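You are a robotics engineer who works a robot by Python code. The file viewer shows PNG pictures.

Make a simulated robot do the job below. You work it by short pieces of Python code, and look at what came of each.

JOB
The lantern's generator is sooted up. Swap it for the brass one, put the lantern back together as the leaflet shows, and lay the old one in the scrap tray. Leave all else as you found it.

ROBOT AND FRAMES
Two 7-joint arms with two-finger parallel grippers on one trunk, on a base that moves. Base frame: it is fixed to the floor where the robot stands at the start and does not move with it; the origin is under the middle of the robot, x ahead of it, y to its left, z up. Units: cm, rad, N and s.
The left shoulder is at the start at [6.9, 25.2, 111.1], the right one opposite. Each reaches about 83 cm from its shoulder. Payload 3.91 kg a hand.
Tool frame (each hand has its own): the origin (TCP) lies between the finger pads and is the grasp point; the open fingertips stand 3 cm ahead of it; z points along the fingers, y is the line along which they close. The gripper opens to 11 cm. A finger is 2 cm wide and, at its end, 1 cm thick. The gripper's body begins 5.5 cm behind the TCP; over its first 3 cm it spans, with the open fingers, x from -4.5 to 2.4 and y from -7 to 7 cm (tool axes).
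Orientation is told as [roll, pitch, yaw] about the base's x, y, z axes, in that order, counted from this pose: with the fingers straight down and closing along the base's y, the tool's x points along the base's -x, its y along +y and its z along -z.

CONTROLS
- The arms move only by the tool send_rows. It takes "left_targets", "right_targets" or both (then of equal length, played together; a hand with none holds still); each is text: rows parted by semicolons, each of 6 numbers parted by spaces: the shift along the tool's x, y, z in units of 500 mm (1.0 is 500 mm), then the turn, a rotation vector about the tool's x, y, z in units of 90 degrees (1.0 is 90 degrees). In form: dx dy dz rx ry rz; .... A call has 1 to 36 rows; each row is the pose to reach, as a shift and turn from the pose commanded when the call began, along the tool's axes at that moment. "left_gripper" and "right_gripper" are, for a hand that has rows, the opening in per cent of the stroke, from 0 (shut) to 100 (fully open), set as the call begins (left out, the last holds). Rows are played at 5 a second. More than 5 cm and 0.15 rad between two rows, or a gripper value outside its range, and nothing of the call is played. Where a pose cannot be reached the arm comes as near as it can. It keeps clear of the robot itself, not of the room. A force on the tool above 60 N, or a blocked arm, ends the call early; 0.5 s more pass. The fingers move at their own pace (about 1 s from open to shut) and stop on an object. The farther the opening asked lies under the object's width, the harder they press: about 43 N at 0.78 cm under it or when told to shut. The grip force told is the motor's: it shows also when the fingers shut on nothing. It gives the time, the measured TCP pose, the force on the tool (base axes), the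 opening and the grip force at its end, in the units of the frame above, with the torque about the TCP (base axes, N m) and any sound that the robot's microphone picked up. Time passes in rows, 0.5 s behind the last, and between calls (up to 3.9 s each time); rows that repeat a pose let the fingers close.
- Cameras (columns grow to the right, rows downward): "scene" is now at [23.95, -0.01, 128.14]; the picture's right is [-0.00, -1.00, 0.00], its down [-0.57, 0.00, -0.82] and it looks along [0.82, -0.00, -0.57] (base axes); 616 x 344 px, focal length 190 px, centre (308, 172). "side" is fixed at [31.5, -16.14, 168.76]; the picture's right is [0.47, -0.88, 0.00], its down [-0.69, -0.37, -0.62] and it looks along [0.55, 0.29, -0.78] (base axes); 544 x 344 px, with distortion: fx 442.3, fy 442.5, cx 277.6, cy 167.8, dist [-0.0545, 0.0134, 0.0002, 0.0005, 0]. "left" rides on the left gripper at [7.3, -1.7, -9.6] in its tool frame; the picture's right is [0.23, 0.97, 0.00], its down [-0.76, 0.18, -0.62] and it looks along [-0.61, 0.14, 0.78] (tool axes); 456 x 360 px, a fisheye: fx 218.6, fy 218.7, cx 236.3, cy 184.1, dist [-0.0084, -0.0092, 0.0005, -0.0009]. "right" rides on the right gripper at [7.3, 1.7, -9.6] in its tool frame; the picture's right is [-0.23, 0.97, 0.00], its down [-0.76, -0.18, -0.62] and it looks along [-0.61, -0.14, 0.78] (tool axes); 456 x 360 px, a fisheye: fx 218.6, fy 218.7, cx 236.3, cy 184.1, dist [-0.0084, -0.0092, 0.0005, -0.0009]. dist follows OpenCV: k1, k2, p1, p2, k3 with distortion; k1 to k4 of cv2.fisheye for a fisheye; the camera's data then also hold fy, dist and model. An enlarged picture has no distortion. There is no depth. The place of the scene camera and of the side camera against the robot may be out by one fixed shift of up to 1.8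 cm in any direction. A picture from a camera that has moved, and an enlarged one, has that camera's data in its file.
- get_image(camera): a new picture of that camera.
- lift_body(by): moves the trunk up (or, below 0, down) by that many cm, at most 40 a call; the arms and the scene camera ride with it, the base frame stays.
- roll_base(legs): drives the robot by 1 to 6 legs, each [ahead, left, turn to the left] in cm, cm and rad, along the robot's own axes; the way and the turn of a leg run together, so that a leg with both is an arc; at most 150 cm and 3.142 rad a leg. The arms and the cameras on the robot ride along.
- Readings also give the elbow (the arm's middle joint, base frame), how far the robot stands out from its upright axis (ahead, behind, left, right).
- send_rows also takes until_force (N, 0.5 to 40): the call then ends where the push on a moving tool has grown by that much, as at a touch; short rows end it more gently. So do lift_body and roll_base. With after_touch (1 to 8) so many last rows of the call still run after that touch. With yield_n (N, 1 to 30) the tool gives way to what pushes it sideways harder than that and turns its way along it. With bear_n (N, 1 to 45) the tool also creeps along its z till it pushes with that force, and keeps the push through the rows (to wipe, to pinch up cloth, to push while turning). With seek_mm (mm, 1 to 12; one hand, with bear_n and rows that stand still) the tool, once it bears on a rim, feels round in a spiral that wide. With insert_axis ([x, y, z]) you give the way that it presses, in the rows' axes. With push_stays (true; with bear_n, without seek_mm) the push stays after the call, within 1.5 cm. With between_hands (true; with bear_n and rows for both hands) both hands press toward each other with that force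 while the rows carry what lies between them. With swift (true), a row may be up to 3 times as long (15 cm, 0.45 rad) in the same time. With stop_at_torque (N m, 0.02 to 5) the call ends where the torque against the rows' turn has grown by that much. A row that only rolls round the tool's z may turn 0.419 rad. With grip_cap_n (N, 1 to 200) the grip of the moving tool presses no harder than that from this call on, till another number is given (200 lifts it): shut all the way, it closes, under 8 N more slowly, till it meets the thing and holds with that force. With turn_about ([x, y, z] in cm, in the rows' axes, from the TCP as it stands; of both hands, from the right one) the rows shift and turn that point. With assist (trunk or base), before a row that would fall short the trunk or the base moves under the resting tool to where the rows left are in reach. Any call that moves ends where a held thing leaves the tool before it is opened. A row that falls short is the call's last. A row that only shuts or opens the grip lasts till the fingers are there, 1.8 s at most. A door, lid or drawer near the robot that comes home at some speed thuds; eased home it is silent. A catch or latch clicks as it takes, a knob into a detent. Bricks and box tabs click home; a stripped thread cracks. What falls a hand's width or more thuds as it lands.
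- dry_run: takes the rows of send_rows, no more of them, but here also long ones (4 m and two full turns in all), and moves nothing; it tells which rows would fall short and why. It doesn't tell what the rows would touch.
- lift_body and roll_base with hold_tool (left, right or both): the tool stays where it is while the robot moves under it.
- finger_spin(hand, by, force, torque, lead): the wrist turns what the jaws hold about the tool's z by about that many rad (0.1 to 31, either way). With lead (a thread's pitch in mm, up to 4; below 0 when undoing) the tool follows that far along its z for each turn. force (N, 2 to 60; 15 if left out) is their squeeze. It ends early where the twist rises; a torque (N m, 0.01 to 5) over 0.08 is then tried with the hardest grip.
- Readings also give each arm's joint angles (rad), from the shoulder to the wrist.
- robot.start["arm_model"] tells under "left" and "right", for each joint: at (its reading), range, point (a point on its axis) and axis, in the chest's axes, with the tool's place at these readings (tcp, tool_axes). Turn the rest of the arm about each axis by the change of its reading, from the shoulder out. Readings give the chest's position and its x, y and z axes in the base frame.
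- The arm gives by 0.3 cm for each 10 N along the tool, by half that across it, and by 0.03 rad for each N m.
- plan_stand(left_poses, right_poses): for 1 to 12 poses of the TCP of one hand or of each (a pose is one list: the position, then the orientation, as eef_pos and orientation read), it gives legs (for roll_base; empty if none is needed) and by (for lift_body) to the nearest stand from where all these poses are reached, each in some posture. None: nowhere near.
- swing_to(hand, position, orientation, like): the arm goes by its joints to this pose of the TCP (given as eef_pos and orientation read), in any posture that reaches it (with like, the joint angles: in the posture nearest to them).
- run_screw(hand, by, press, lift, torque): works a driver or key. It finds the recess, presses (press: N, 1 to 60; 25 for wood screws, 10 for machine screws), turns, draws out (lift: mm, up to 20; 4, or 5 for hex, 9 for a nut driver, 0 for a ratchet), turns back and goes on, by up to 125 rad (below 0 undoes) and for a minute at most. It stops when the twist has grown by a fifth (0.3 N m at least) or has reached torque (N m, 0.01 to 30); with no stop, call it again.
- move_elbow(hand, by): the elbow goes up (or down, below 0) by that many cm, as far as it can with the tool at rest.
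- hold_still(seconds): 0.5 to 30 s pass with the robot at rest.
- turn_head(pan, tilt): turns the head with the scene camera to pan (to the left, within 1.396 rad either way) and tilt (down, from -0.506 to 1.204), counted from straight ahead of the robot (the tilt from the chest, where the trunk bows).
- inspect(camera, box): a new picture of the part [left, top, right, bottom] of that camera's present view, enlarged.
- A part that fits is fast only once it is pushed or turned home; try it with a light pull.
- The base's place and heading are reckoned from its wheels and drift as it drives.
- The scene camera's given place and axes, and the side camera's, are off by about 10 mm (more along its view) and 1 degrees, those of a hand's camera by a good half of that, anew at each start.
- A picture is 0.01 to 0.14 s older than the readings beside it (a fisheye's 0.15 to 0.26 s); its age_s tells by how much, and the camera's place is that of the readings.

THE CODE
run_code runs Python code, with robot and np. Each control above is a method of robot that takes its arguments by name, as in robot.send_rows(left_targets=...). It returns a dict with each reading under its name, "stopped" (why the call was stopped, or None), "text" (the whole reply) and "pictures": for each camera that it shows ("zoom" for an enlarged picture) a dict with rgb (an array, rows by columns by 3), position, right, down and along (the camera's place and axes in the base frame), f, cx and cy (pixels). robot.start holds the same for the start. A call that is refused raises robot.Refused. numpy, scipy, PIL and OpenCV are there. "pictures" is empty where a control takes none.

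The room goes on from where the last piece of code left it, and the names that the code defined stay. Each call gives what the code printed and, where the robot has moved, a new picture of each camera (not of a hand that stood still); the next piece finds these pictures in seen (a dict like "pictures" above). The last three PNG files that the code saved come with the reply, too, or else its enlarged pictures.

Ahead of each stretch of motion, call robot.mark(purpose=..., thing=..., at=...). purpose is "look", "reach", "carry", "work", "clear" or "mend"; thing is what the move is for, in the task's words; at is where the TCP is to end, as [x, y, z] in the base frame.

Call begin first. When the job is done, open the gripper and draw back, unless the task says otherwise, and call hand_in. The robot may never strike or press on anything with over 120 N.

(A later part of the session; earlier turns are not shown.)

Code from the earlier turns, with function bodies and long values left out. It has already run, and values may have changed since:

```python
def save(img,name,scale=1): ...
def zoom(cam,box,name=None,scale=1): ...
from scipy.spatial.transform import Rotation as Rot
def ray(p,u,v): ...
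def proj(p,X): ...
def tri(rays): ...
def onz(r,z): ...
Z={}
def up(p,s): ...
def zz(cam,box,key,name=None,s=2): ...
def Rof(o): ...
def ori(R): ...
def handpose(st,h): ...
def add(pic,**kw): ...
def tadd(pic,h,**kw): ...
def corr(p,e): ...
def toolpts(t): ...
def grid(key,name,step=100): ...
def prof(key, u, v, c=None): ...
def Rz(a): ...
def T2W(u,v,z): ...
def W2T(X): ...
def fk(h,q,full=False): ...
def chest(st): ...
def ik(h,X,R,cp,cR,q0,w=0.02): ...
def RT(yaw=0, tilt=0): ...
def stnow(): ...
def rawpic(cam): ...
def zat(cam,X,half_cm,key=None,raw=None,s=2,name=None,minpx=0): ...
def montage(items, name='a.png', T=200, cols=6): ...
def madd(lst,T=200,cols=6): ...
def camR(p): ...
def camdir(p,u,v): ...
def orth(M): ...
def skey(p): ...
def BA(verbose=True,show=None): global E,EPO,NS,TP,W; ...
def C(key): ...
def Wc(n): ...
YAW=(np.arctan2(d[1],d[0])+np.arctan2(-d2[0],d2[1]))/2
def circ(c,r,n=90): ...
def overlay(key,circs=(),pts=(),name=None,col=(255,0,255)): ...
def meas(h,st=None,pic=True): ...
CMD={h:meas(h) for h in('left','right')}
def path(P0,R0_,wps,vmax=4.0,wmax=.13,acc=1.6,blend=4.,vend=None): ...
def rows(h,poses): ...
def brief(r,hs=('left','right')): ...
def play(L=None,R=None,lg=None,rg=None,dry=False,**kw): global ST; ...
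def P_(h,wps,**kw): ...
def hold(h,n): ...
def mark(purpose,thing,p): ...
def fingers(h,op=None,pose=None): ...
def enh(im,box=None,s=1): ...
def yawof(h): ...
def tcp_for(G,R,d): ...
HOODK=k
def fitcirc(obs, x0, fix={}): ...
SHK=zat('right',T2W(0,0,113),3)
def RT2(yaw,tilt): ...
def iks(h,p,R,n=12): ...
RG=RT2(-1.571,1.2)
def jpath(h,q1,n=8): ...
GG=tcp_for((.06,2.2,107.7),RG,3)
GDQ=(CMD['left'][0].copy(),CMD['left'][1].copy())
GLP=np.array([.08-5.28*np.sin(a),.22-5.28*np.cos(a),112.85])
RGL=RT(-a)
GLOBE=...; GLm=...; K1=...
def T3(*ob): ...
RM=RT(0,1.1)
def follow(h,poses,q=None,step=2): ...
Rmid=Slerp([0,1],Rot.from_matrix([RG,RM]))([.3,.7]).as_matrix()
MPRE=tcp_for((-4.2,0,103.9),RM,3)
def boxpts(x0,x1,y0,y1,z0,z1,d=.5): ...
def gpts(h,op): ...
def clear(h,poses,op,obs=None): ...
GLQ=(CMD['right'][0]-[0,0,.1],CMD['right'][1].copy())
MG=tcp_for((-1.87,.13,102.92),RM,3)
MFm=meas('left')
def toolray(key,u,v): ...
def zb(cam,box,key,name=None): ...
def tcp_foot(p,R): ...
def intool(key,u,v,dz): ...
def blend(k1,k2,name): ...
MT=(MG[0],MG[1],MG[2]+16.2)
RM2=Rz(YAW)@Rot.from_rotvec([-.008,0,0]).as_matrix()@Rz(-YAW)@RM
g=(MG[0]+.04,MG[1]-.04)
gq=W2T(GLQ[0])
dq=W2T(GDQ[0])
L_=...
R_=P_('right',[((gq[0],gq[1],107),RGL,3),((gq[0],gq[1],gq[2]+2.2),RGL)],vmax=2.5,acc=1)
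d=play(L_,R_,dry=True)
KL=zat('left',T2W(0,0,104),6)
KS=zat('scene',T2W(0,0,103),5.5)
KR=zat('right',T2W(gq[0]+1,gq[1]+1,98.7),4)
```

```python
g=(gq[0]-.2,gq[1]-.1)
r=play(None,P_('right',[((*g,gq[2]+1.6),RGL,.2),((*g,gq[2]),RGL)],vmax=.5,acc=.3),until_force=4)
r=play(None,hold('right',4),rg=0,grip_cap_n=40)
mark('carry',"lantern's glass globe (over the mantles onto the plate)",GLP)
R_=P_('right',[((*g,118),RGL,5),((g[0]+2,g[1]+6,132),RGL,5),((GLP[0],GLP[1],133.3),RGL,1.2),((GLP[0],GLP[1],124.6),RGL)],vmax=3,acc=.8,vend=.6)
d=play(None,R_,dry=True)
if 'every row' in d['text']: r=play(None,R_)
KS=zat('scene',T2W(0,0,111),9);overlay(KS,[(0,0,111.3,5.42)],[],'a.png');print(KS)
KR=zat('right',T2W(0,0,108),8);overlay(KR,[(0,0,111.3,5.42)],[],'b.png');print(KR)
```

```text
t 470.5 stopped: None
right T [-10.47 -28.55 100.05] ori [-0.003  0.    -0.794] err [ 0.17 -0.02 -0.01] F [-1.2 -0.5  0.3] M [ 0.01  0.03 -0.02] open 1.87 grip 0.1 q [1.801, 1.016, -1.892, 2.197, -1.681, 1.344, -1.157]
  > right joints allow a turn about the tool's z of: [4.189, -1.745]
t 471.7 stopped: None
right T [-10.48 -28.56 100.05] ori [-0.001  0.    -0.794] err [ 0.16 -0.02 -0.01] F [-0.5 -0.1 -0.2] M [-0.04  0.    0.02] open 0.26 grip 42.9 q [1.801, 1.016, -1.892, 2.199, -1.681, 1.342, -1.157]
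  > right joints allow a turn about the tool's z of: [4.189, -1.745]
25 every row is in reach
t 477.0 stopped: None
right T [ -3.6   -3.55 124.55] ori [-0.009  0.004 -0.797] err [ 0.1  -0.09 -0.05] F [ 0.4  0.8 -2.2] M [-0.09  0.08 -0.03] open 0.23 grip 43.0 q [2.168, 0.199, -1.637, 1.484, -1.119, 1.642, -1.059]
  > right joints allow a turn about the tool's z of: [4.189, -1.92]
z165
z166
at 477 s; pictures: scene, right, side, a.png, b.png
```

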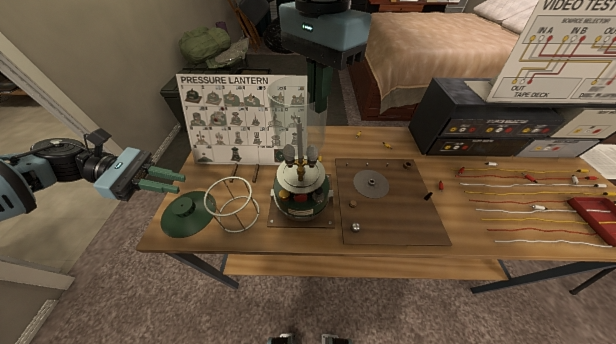

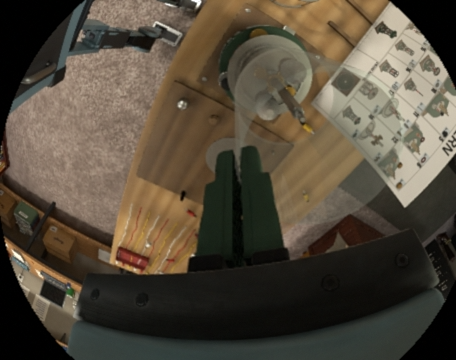

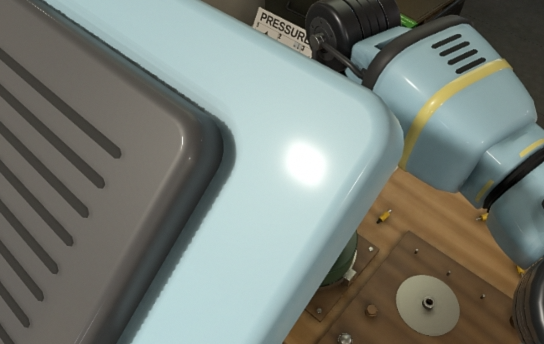

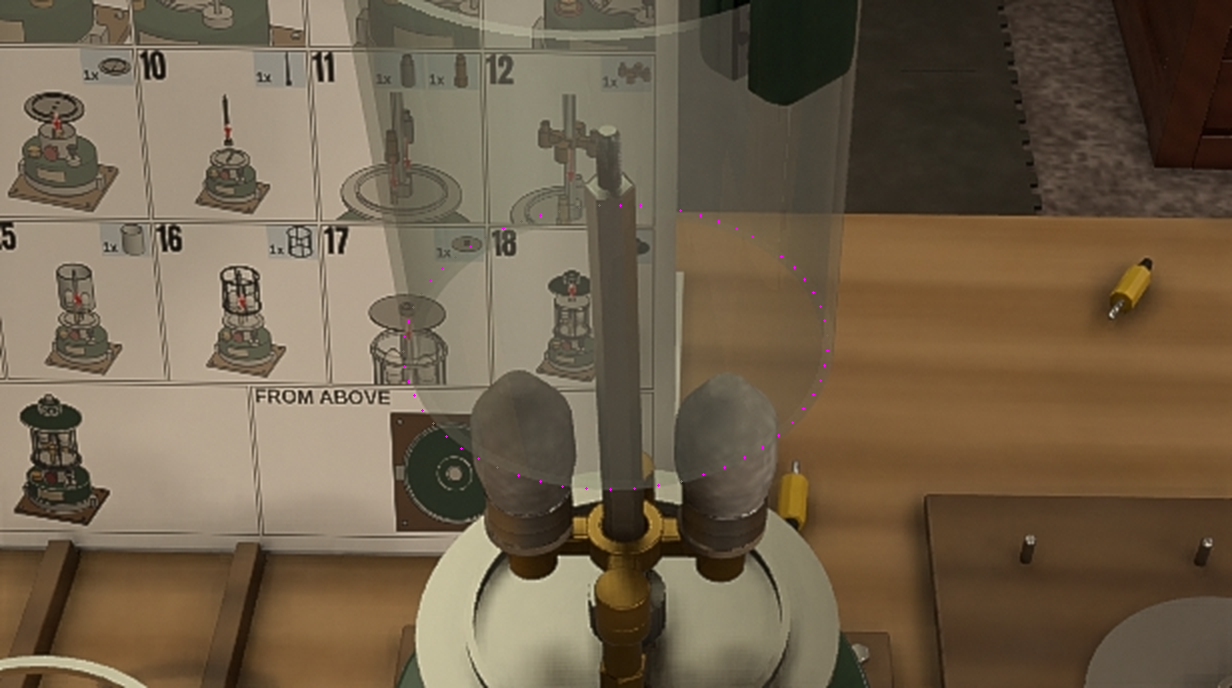

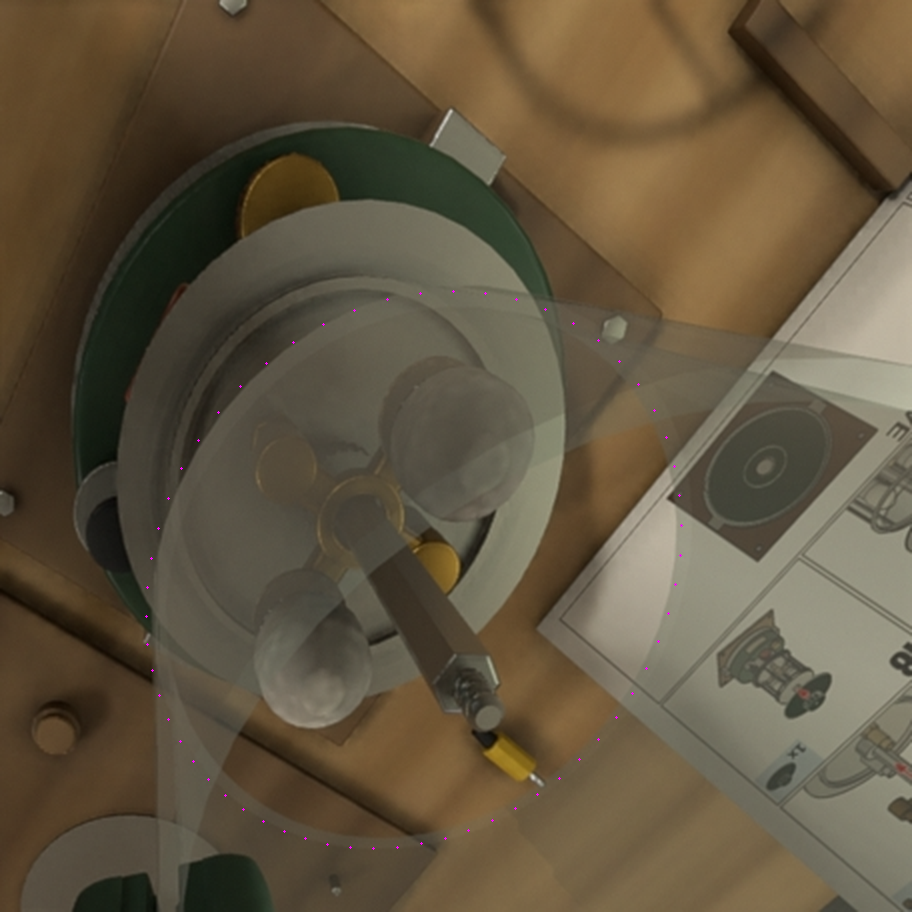

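```python
g=(GLP[0]+.0,GLP[1]+.12)
r=play(None,P_('right',[((*g,123),RGL,.5),((*g,113.9),RGL)],vmax=.5,acc=.3),until_force=4)
KS=zat('scene',T2W(0,0,100.3),5.5);enh(Z[KS]['rgb']).save('a.png');print(KS)
KR=zat('right',T2W(0,0,100.3),6);enh(Z[KR]['rgb']).save('b.png');print(KR)
KL=zat('left',T2W(0,0,100.3),8.5);enh(Z[KL]['rgb']).save('c.png');print(KL)
```

```text
t 481.9 stopped: None
right T [ -3.63  -3.45 113.79] ori [-0.009  0.002 -0.797] err [ 0.08 -0.11 -0.11] F [ 0.2 -0.1 -2.8] M [-0.06  0.09 -0.04] open 0.23 grip 43.3 q [2.026, 0.216, -1.747, 1.616, -1.26, 1.463, -0.99]
  > right joints allow a turn about the tool's z of: [4.363, -1.92]
z167
z168
z169
at 482 s; pictures: scene, right, side, a.png, b.png, c.png
```

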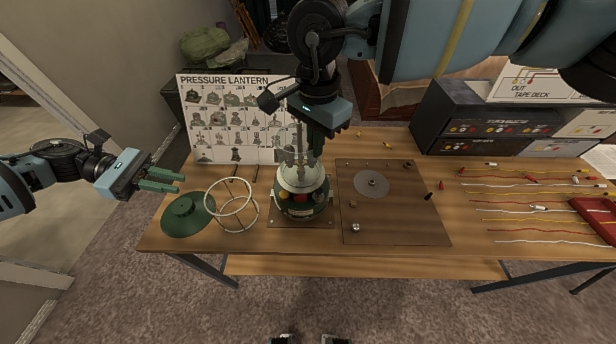

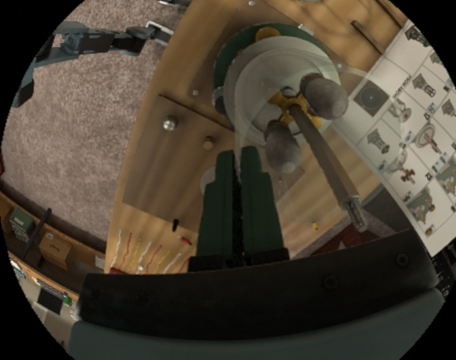

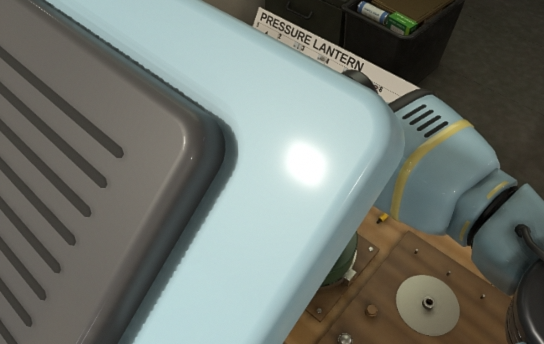

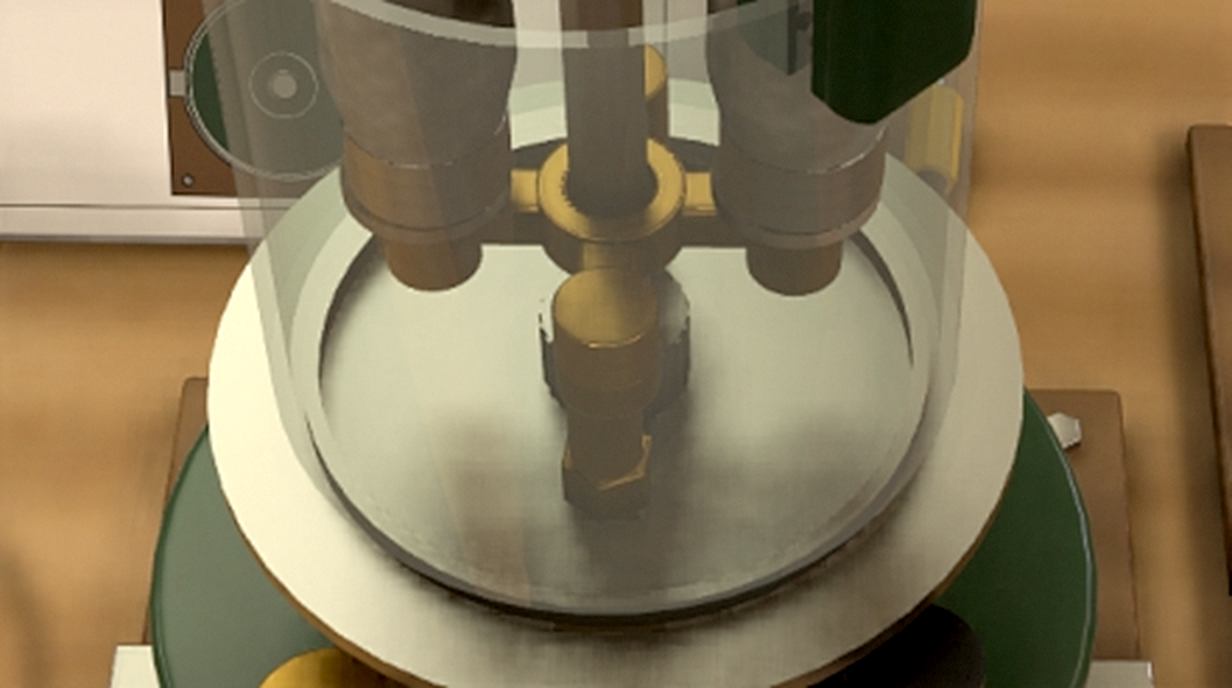

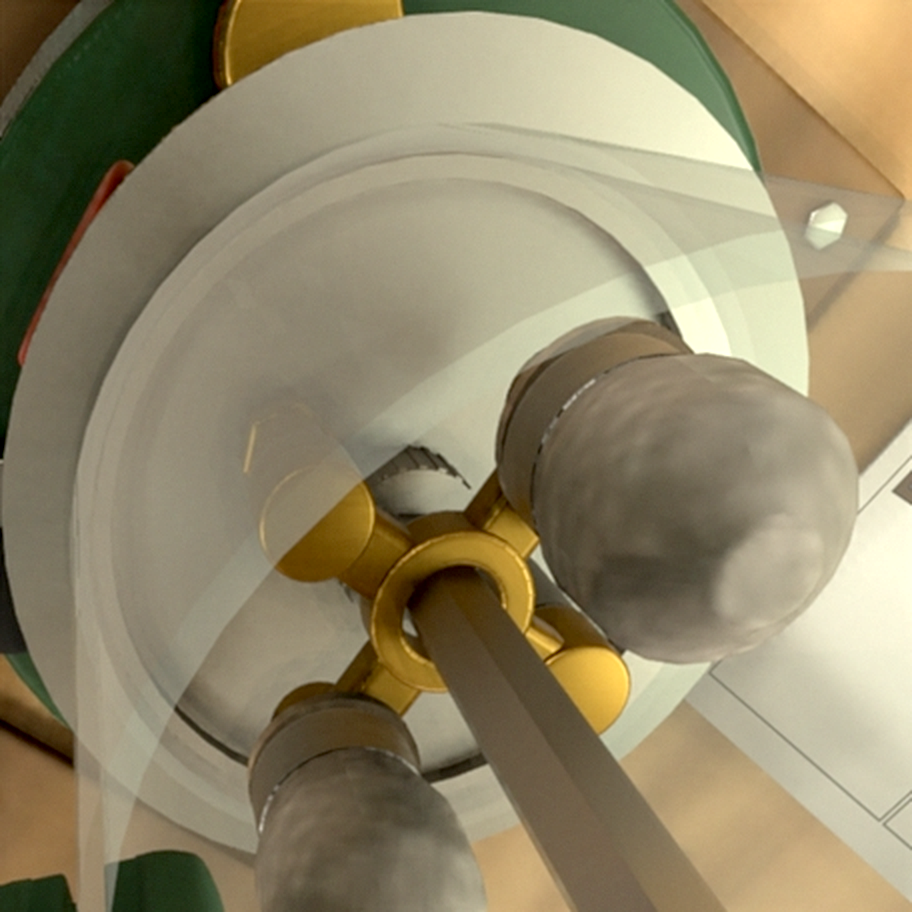

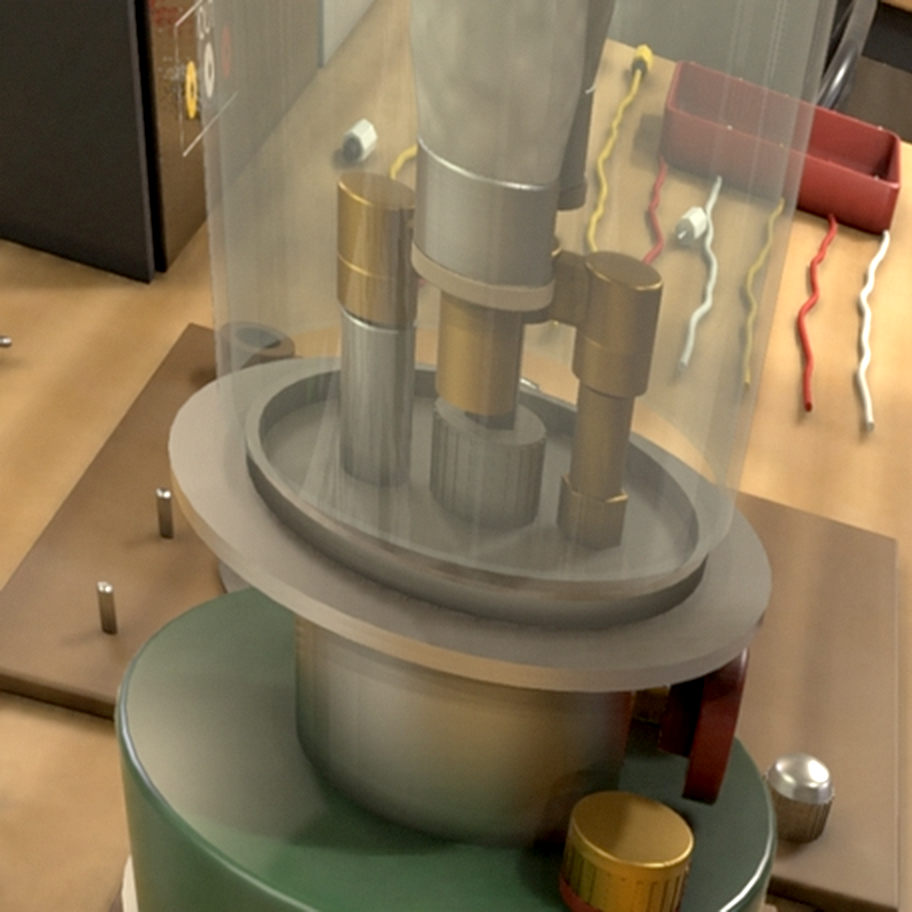

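```python
r=play(None,P_('right',[((*g,112.45),RGL)],vmax=.12,acc=.1),until_force=6)
print(W2T(CMD['right'][0]),W2T(GLm[0]))
KL=zat('left',T2W(0,0,100.3),8.5);enh(Z[KL]['rgb']).save('c.png');print(KL)
k=zat('scene',T2W(0,0,106),9);blend(K1,k,'a.png')
```

```text
t 484.6 stopped: stopped in row 11 (right hand): the force on the tool changed by as much as was asked; the commanded pose now lies on the row's line, as far along as the tool got
right T [ -3.71  -3.37 112.94] ori [-0.001  0.002 -0.796] err [-0.   -0.03  0.49] F [-0.   0.2 -2. ] M [-0.05  0.06  0.02] open 0.23 grip 43.3 q [2.014, 0.22, -1.754, 1.628, -1.278, 1.445, -0.983]
  > right joints allow a turn about the tool's z of: [4.363, -1.92]
  > stopped in row 11 (right hand): the force on the tool changed by as much as was asked; the commanded pose now lies on the row's line, as far along as the tool got
[ -3.632  -3.416 112.948] [ -3.732  -3.485 112.945]
z170
at 485 s; pictures: scene, right, side, c.png, a.png
```

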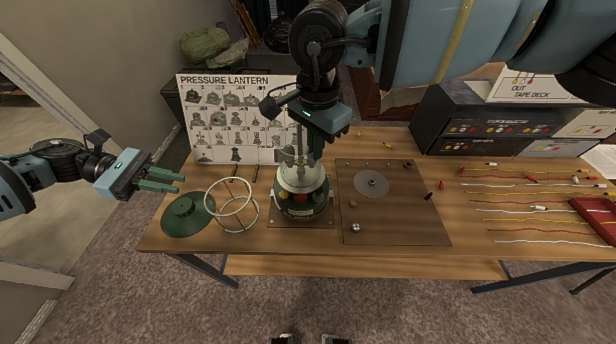

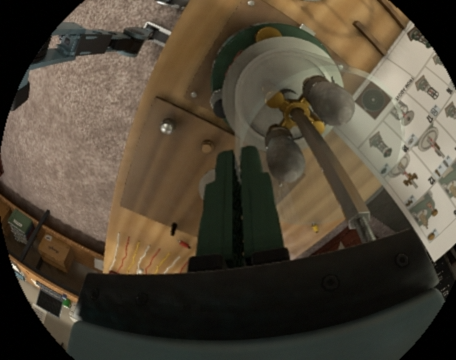

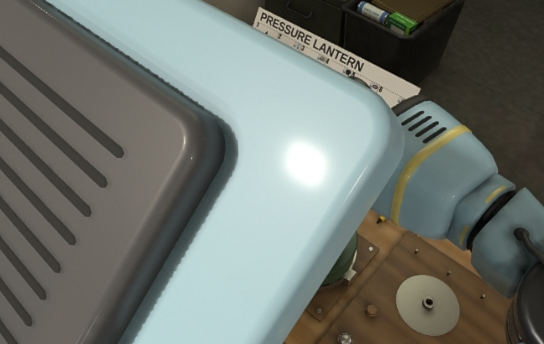

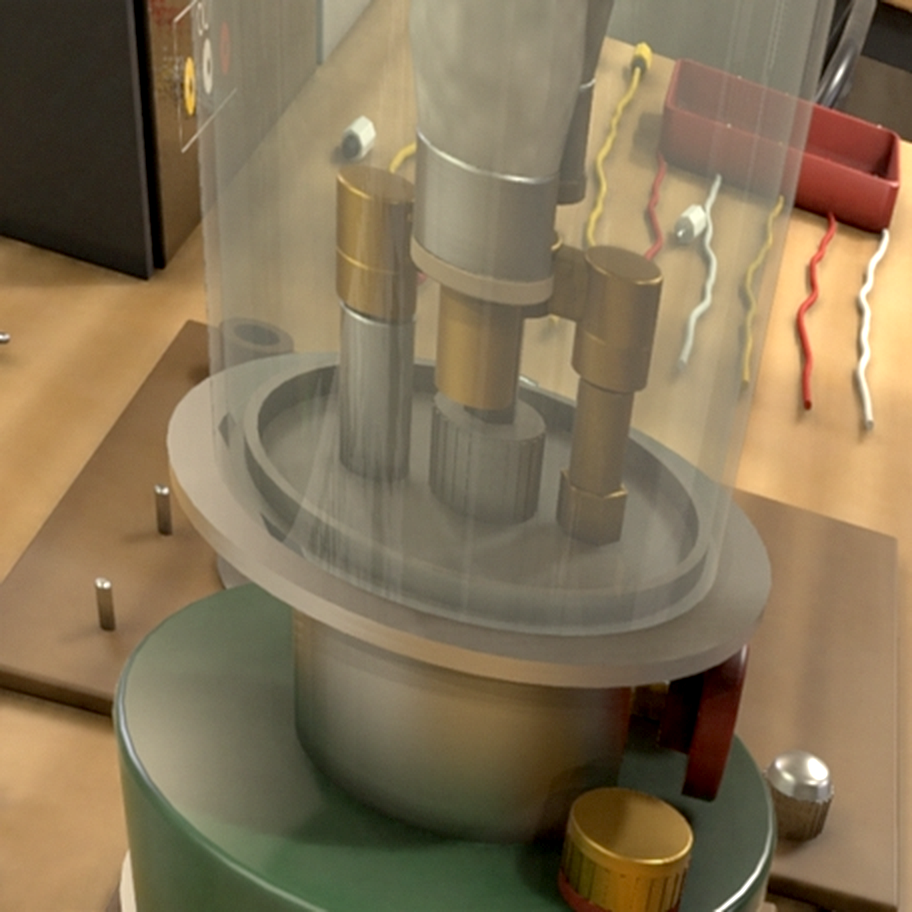

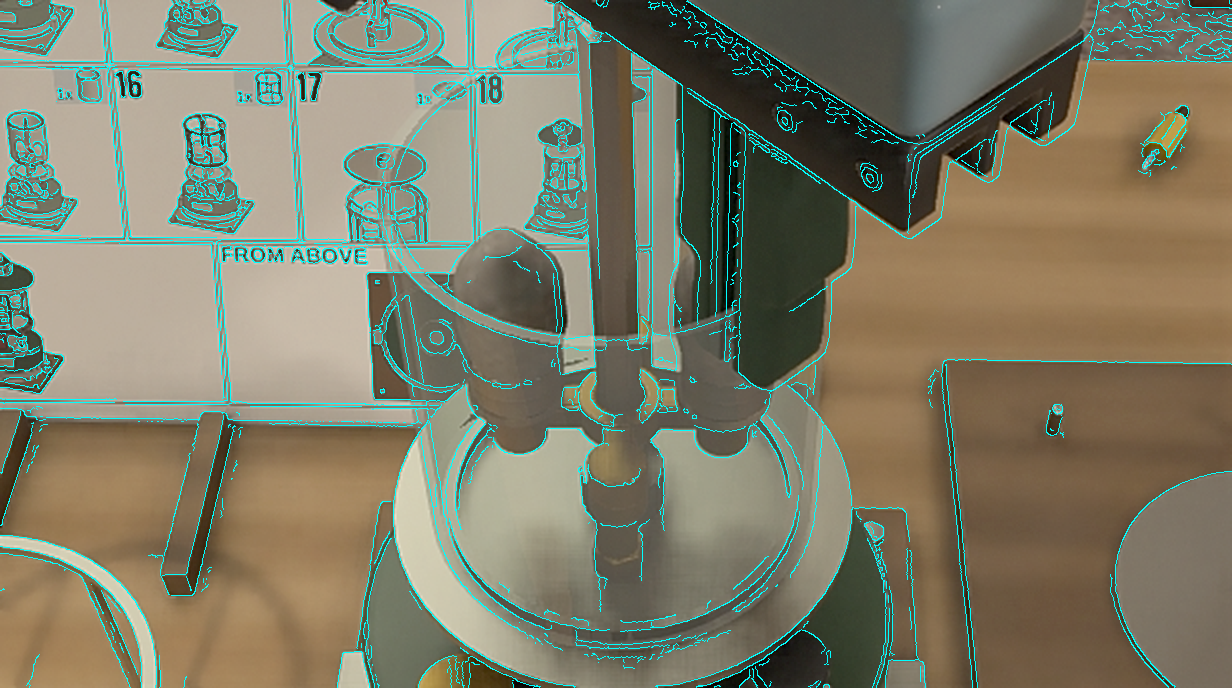

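```python
p0=W2T(CMD['right'][0])
mark('reach',"lantern's wire guard",dq)
R_=[(CMD['right'][0]-[0,0,.08],RGL)]*4+P_('right',[((p0[0],p0[1],119),RGL,1.5),((-1,-18,120),RT(0))],vmax=3,acc=1)
L_=P_('left',[((dq[0],dq[1]+6.5,dq[2]+1),RG,2),((dq[0],dq[1]+3,dq[2]),RG)],vmax=1.8,acc=.6)
r=play(L_,R_,lg=100,rg=17)
gc=np.array([dq[0]-GG[0],dq[1]-GG[1]])+[.06,0];zg=dq[2]-GG[2];print(gc,zg)
GB2=[T2W(gc[0]+5.9*np.cos(a),gc[1]+5.9*np.sin(a),z+zg) for a in np.radians([30,90,150,210,270,330]) for z in(110.1,100)]
zb('left',[150,40,370,240],'g_l6');overlay('g_l6',[(*gc,110.5+zg,6.12)],GB2+fingers('left'),'a.png')
KS=zat('scene',T2W(0,-1,110),8);blend('z133',KS,'b.png');print(W2T(meas('left')[0]))
```

```text
t 488.1 stopped: None
left T [-5.82 27.16 94.97] ori [0.021 1.198 1.588] err [-0.16  0.12 -0.  ] F [-0.3  0.4  0.8] M [0.02 0.   0.03] open 10.95 grip 0.0 q [1.19, 1.169, -1.616, 1.487, -0.34, 1.082, -1.986]
right T [ -1.12 -17.81 120.01] ori [-0.001  0.    -0.   ] err [-0.12  0.19  0.01] F [-0.3 -0.5  0.3] M [-0.    0.01  0.01] open 1.82 grip 0.1 q [2.035, 0.583, -1.614, 1.702, -1.281, 1.672, -2.012]
  > left joints allow a turn about the tool's z of: [1.047, -5.411]
  > right joints allow a turn about the tool's z of: [5.411, -1.047]
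[-5.653 19.044] -13.815755937599334
[-5.806 27.115 94.891]
at 488 s; pictures: scene, right, left, side, a.png, b.png
```

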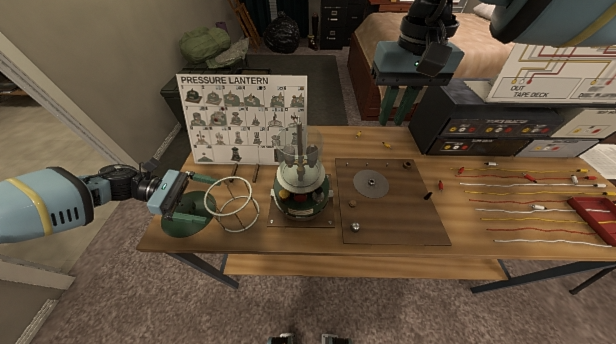

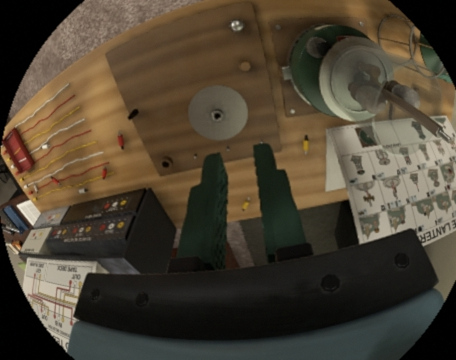

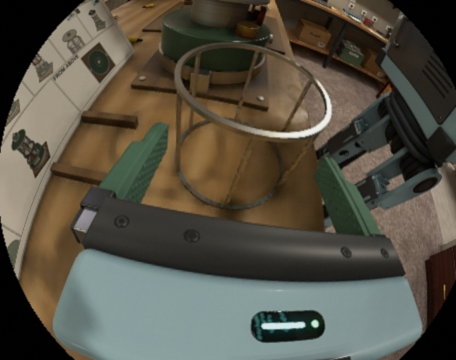

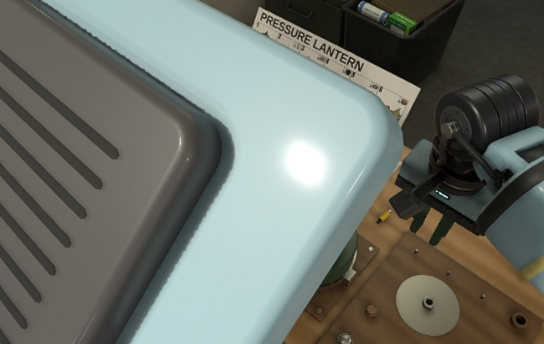

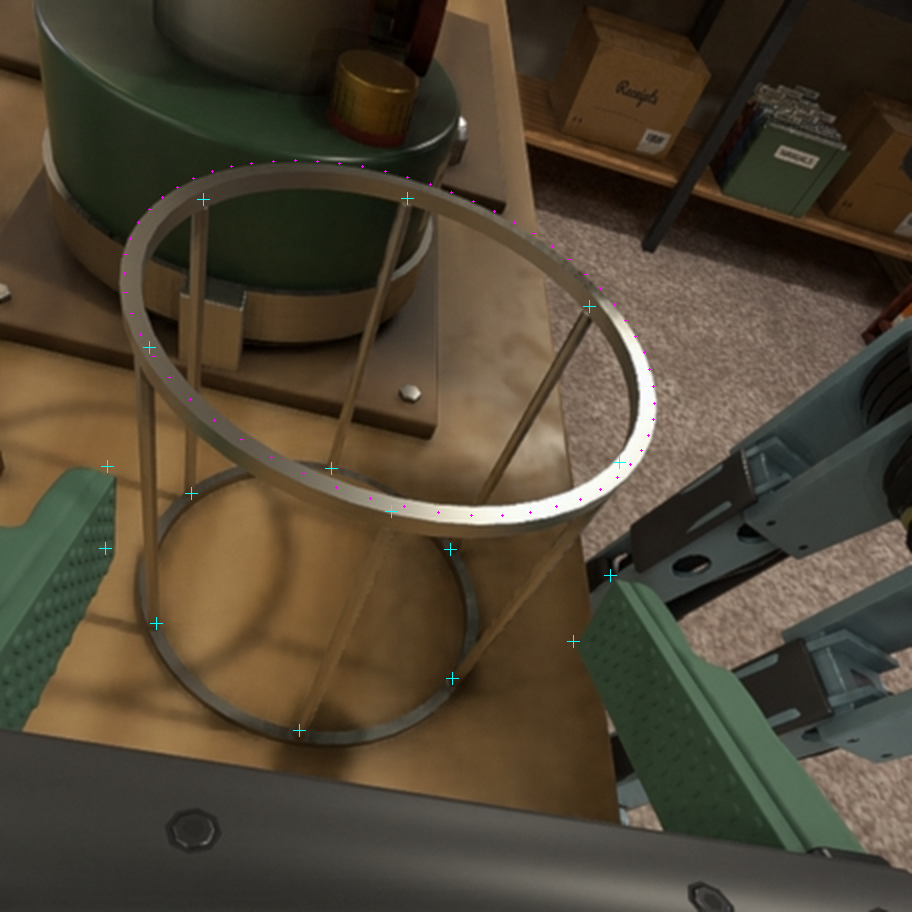

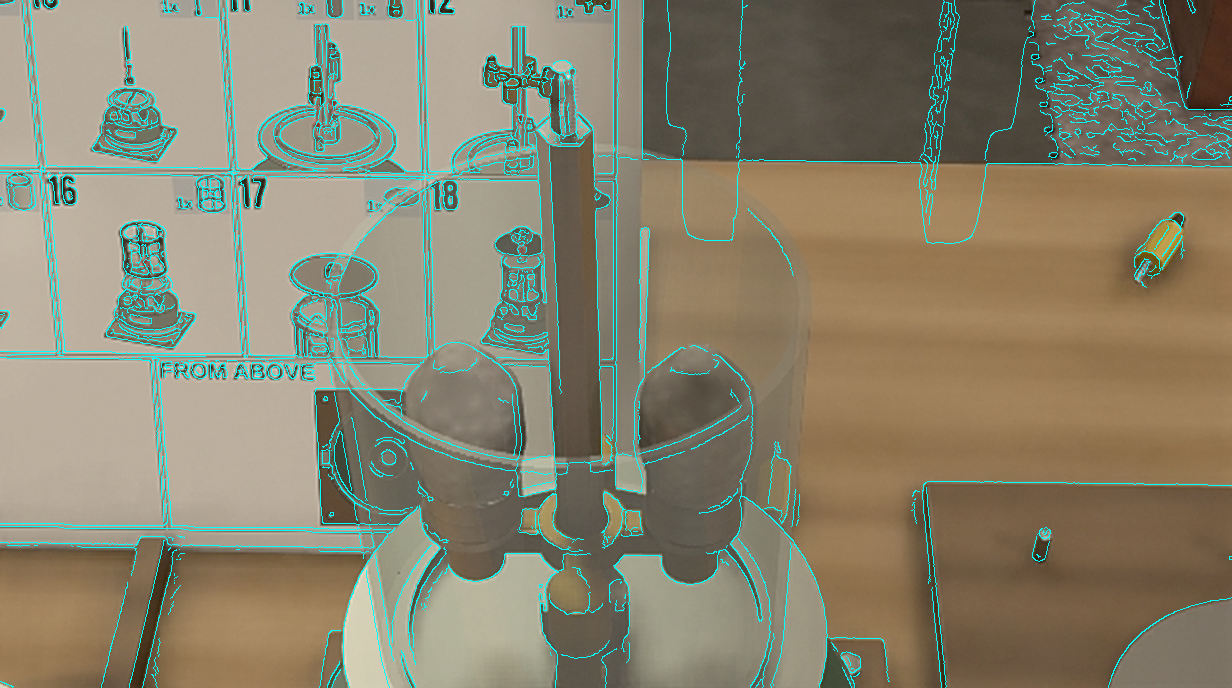

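```python
import inspect as _i
print(W2T(CMD['left'][0]), W2T(meas('left')[0]), W2T(GDQ[0]), GG)
print(SHK,HOODK)
k=zb('left',[150,40,370,240],'g_l6','a.png')
```

```text
[-5.652 27.04  94.971] [-5.806 27.115 94.891] [-5.652 24.04  94.971] (np.float64(0.060569494159823704), np.float64(4.996117199906329), np.float64(108.78707326343002))
z125 z118
at 488 s; pictures: a.png
```

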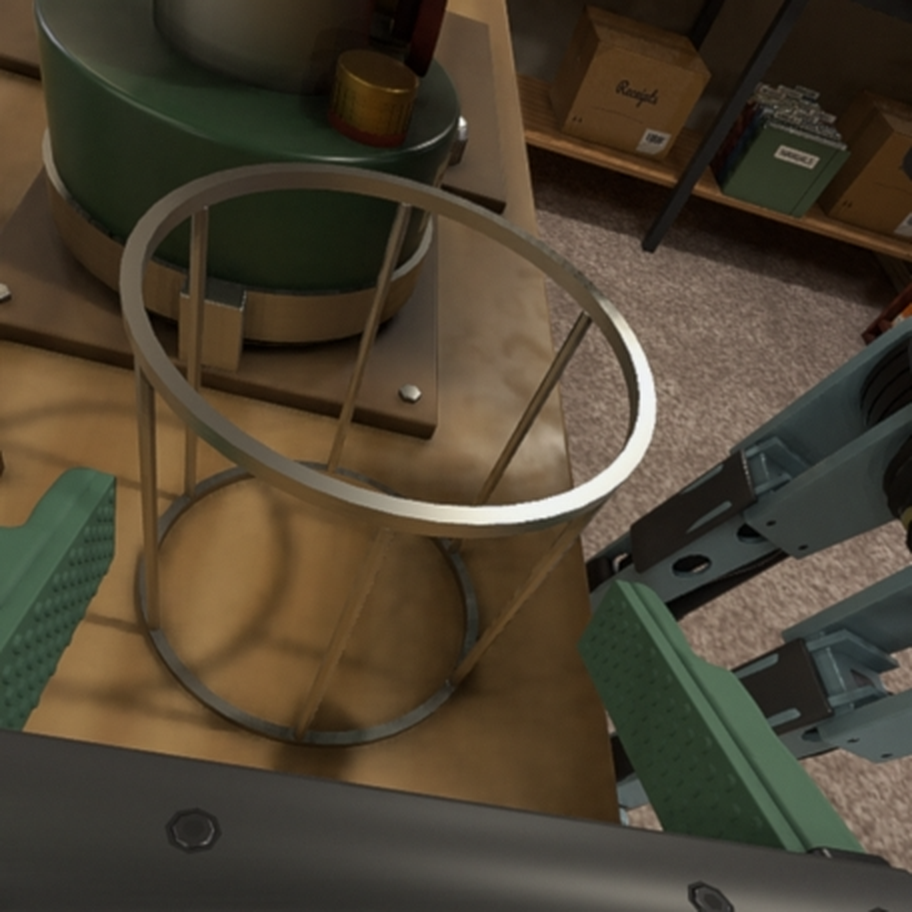

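```python
dq=W2T(GDQ[0]); tgt=(dq[0]+.13,dq[1]-0.03,dq[2]+0.03)
mark('reach','guard',tgt)
r=play(L=P_('left',[(tgt,RG)],vmax=.6),until_force=4)
k=zb('left',[150,40,370,240],'g_l7'); blend('g_l5','g_l7','a.png')
```

```text
t 489.6 stopped: None
left T [-5.55 23.93 94.89] ori [0.021 1.198 1.588] err [-0.03 -0.08 -0.11] F [-0.2 -0.  -0.9] M [0.03 0.01 0.03] open 10.95 grip 0.0 q [1.229, 1.145, -1.66, 1.553, -0.337, 0.993, -1.963]
  > left joints allow a turn about the tool's z of: [1.222, -5.411]
at 490 s; pictures: scene, left, side, a.png
```

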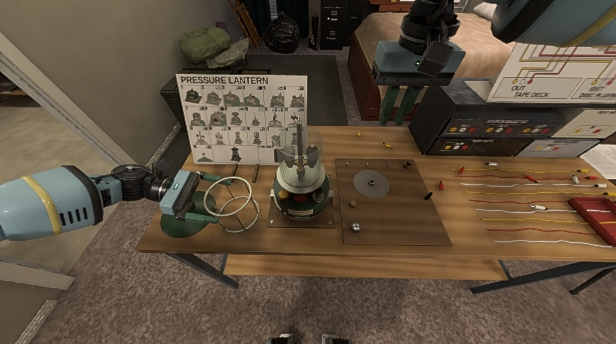

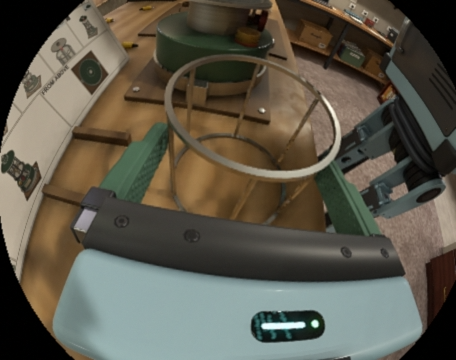

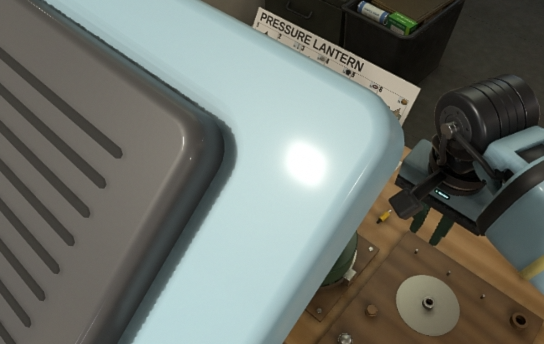

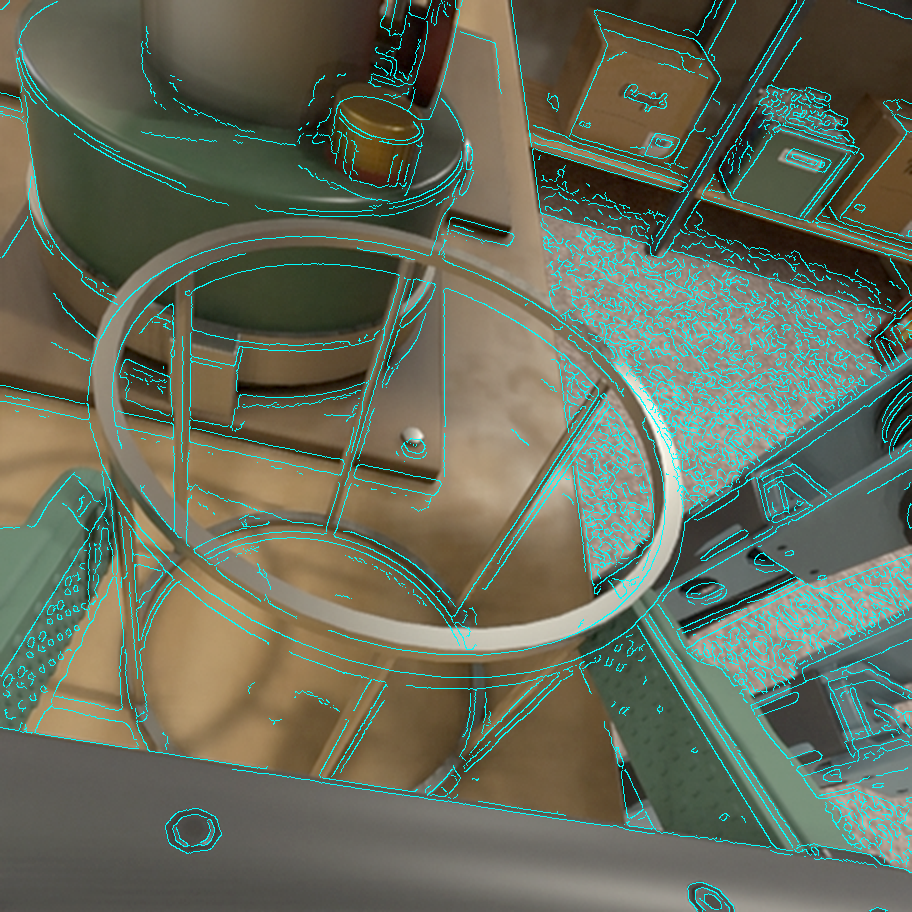

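```python
for k in ('g_l3','g_l5','g_l7'):
    c=C(k); print(k, W2T(c['position']), W2T(np.array(Z[k]['position'])), np.round(c['along'],3), W2T(handpose(Z[k]['st'],'left')[0]), Z[k]['st'].get('left_opening'), Z[k]['f'])
overlay('g_l7',[(-5.65,19.04,96.9,6.1),(-5.65,19.04,96.9,5.7),(-5.65,19.04,86.4,6.1)],name='a.png')
overlay('g_l5',[(-5.65,19.04,96.9,6.1),(-5.65,19.04,96.9,5.7),(-5.65,19.04,86.4,6.1)],name='b.png')
blend('g_l3','g_l5','c.png')
```

```text
g_l3 [  2.362  11.694 118.957] [  1.715  11.236 118.93 ] [-0.243 -0.465 -0.852] [  0.023   5.014 108.82 ] None 661.0
g_l5 [ -3.347  30.786 105.296] [ -3.994  30.327 105.27 ] [-0.243 -0.466 -0.851] [-5.65  24.041 94.97 ] None 661.0
g_l7 [ -3.237  30.765 105.099] [ -3.887  30.311 105.08 ] [-0.255 -0.463 -0.849] [-5.552 23.931 94.89 ] None 661.0
at 490 s; pictures: a.png, b.png, c.png
```

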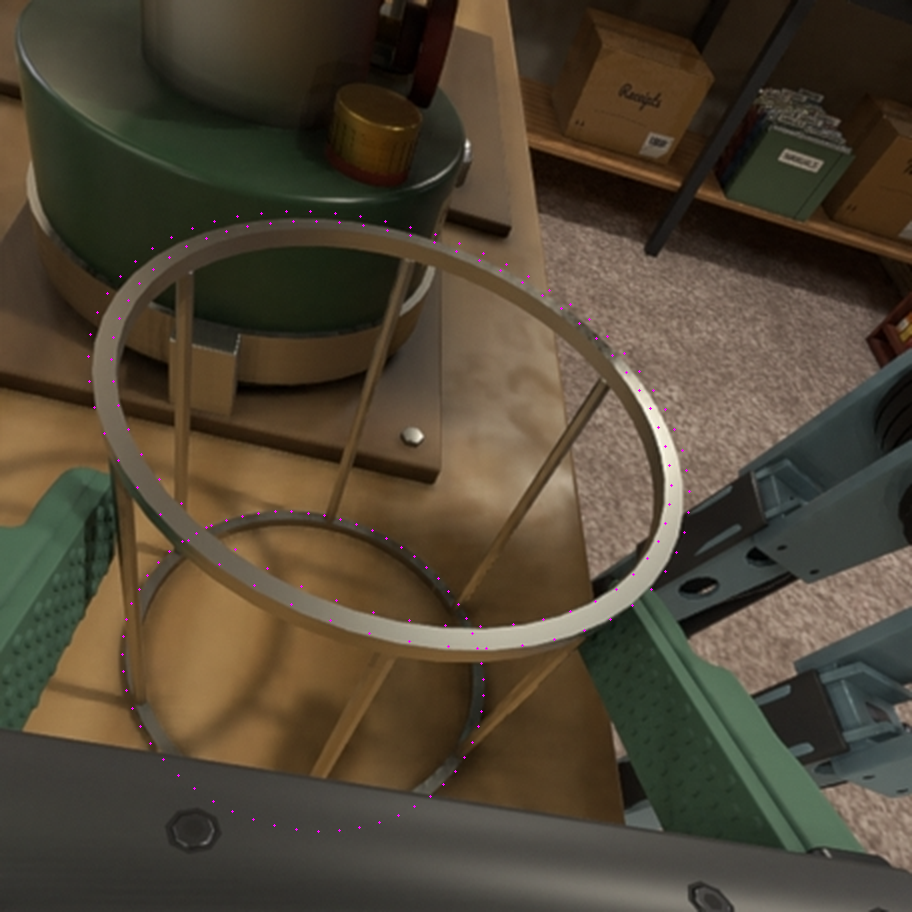

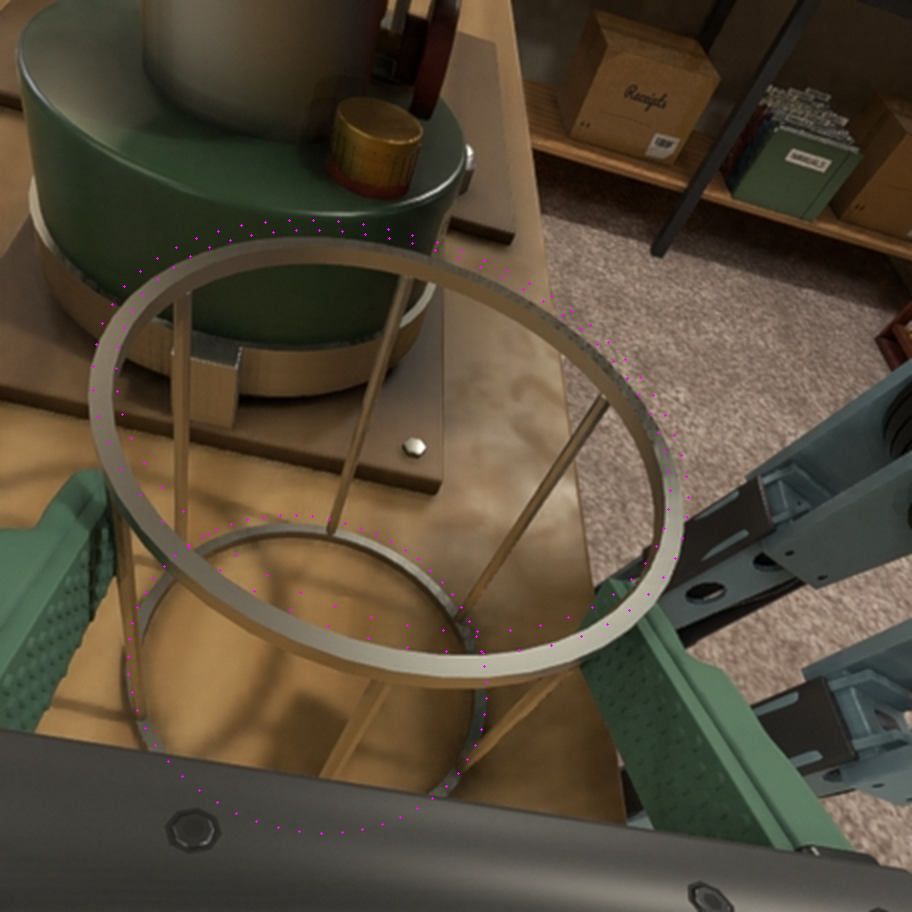

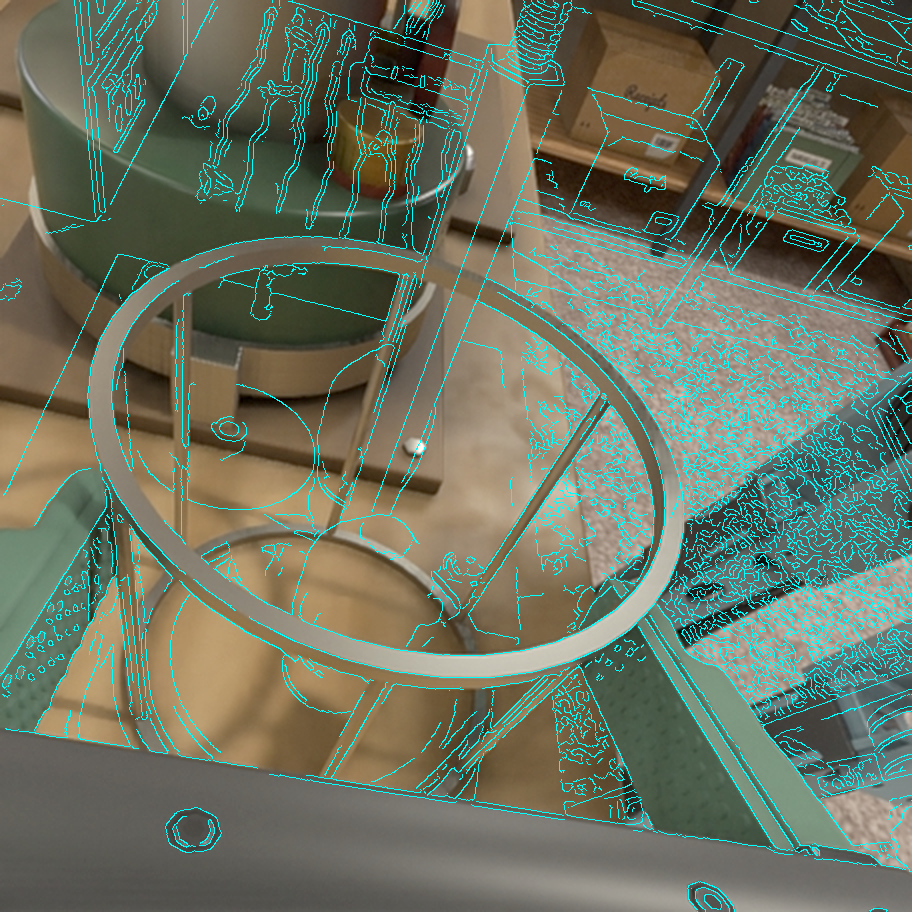

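```python
from scipy.optimize import least_squares
from scipy import ndimage as ndi
def ringfit(key,pts,r,x0,fixz=None):
    c=C(key);pts=np.array(pts,float)
    def res(x):
        X=T2W(x[0],x[1],fixz if fixz is not None else x[2]);uv=proj(c,circ(X,r,1440))
        return np.array([np.min(np.linalg.norm(uv-p,axis=1)) for p in pts])
    s=least_squares(res,x0[:2] if fixz is not None else x0,diff_step=None,x_scale=.1,jac='3-point');return s.x,np.round(s.fun,1)
A5=[(320,237),(90,400),(684,505),(470,678),(180,263),(560,320),(640,410),(260,635),(130,520)]
A7=[(320,219),(93,375),(682,487),(470,651),(180,244),(560,305),(640,395),(260,598),(130,484)]
x5=ringfit('g_l5',A5,6.1,[-5.65,19.04,96.9]);x7=ringfit('g_l7',A7,6.1,[-5.65,19.04,96.9]);print(x5,x7)
print(ringfit('g_l5',A5,6.1,[-5.65,19.04],96.9),ringfit('g_l7',A7,6.1,[-5.65,19.04],96.9))
for k,x in(('g_l5',x5[0]),('g_l7',x7[0])):
    c=C(k);print(k,np.array([c['right'],c['down'],c['along']])@(T2W(*x)-c['position']), x-W2T(c['position']))
overlay('g_l7',[(*x7[0],6.1)],name='a.png');overlay('g_l5',[(*x5[0],6.1)],name='b.png')
```

```text
(array([-5.628, 19.449, 96.667]), array([2.5, 3.2, 1.3, 4. , 1.1, 2.9, 4.9, 5.8, 0.6])) (array([-5.66 , 18.972, 96.66 ]), array([2.4, 2.1, 1.5, 1.2, 0.4, 2.6, 4.5, 2.6, 0.7]))
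(array([-5.616, 19.626]), array([ 3.9,  8.3,  7.2,  6.8,  5.8,  3.8, 12.4,  4.3,  2. ])) (array([-5.649, 19.178]), array([ 4. ,  7.1,  7.6,  4.4,  6.9,  4.2, 12.4,  0.8,  2.1]))
g_l5 [ 1.489 -5.114 13.409] [ -2.281 -11.337  -8.628]
g_l7 [ 1.532 -5.596 13.509] [ -2.422 -11.793  -8.439]
at 490 s; pictures: a.png, b.png
```

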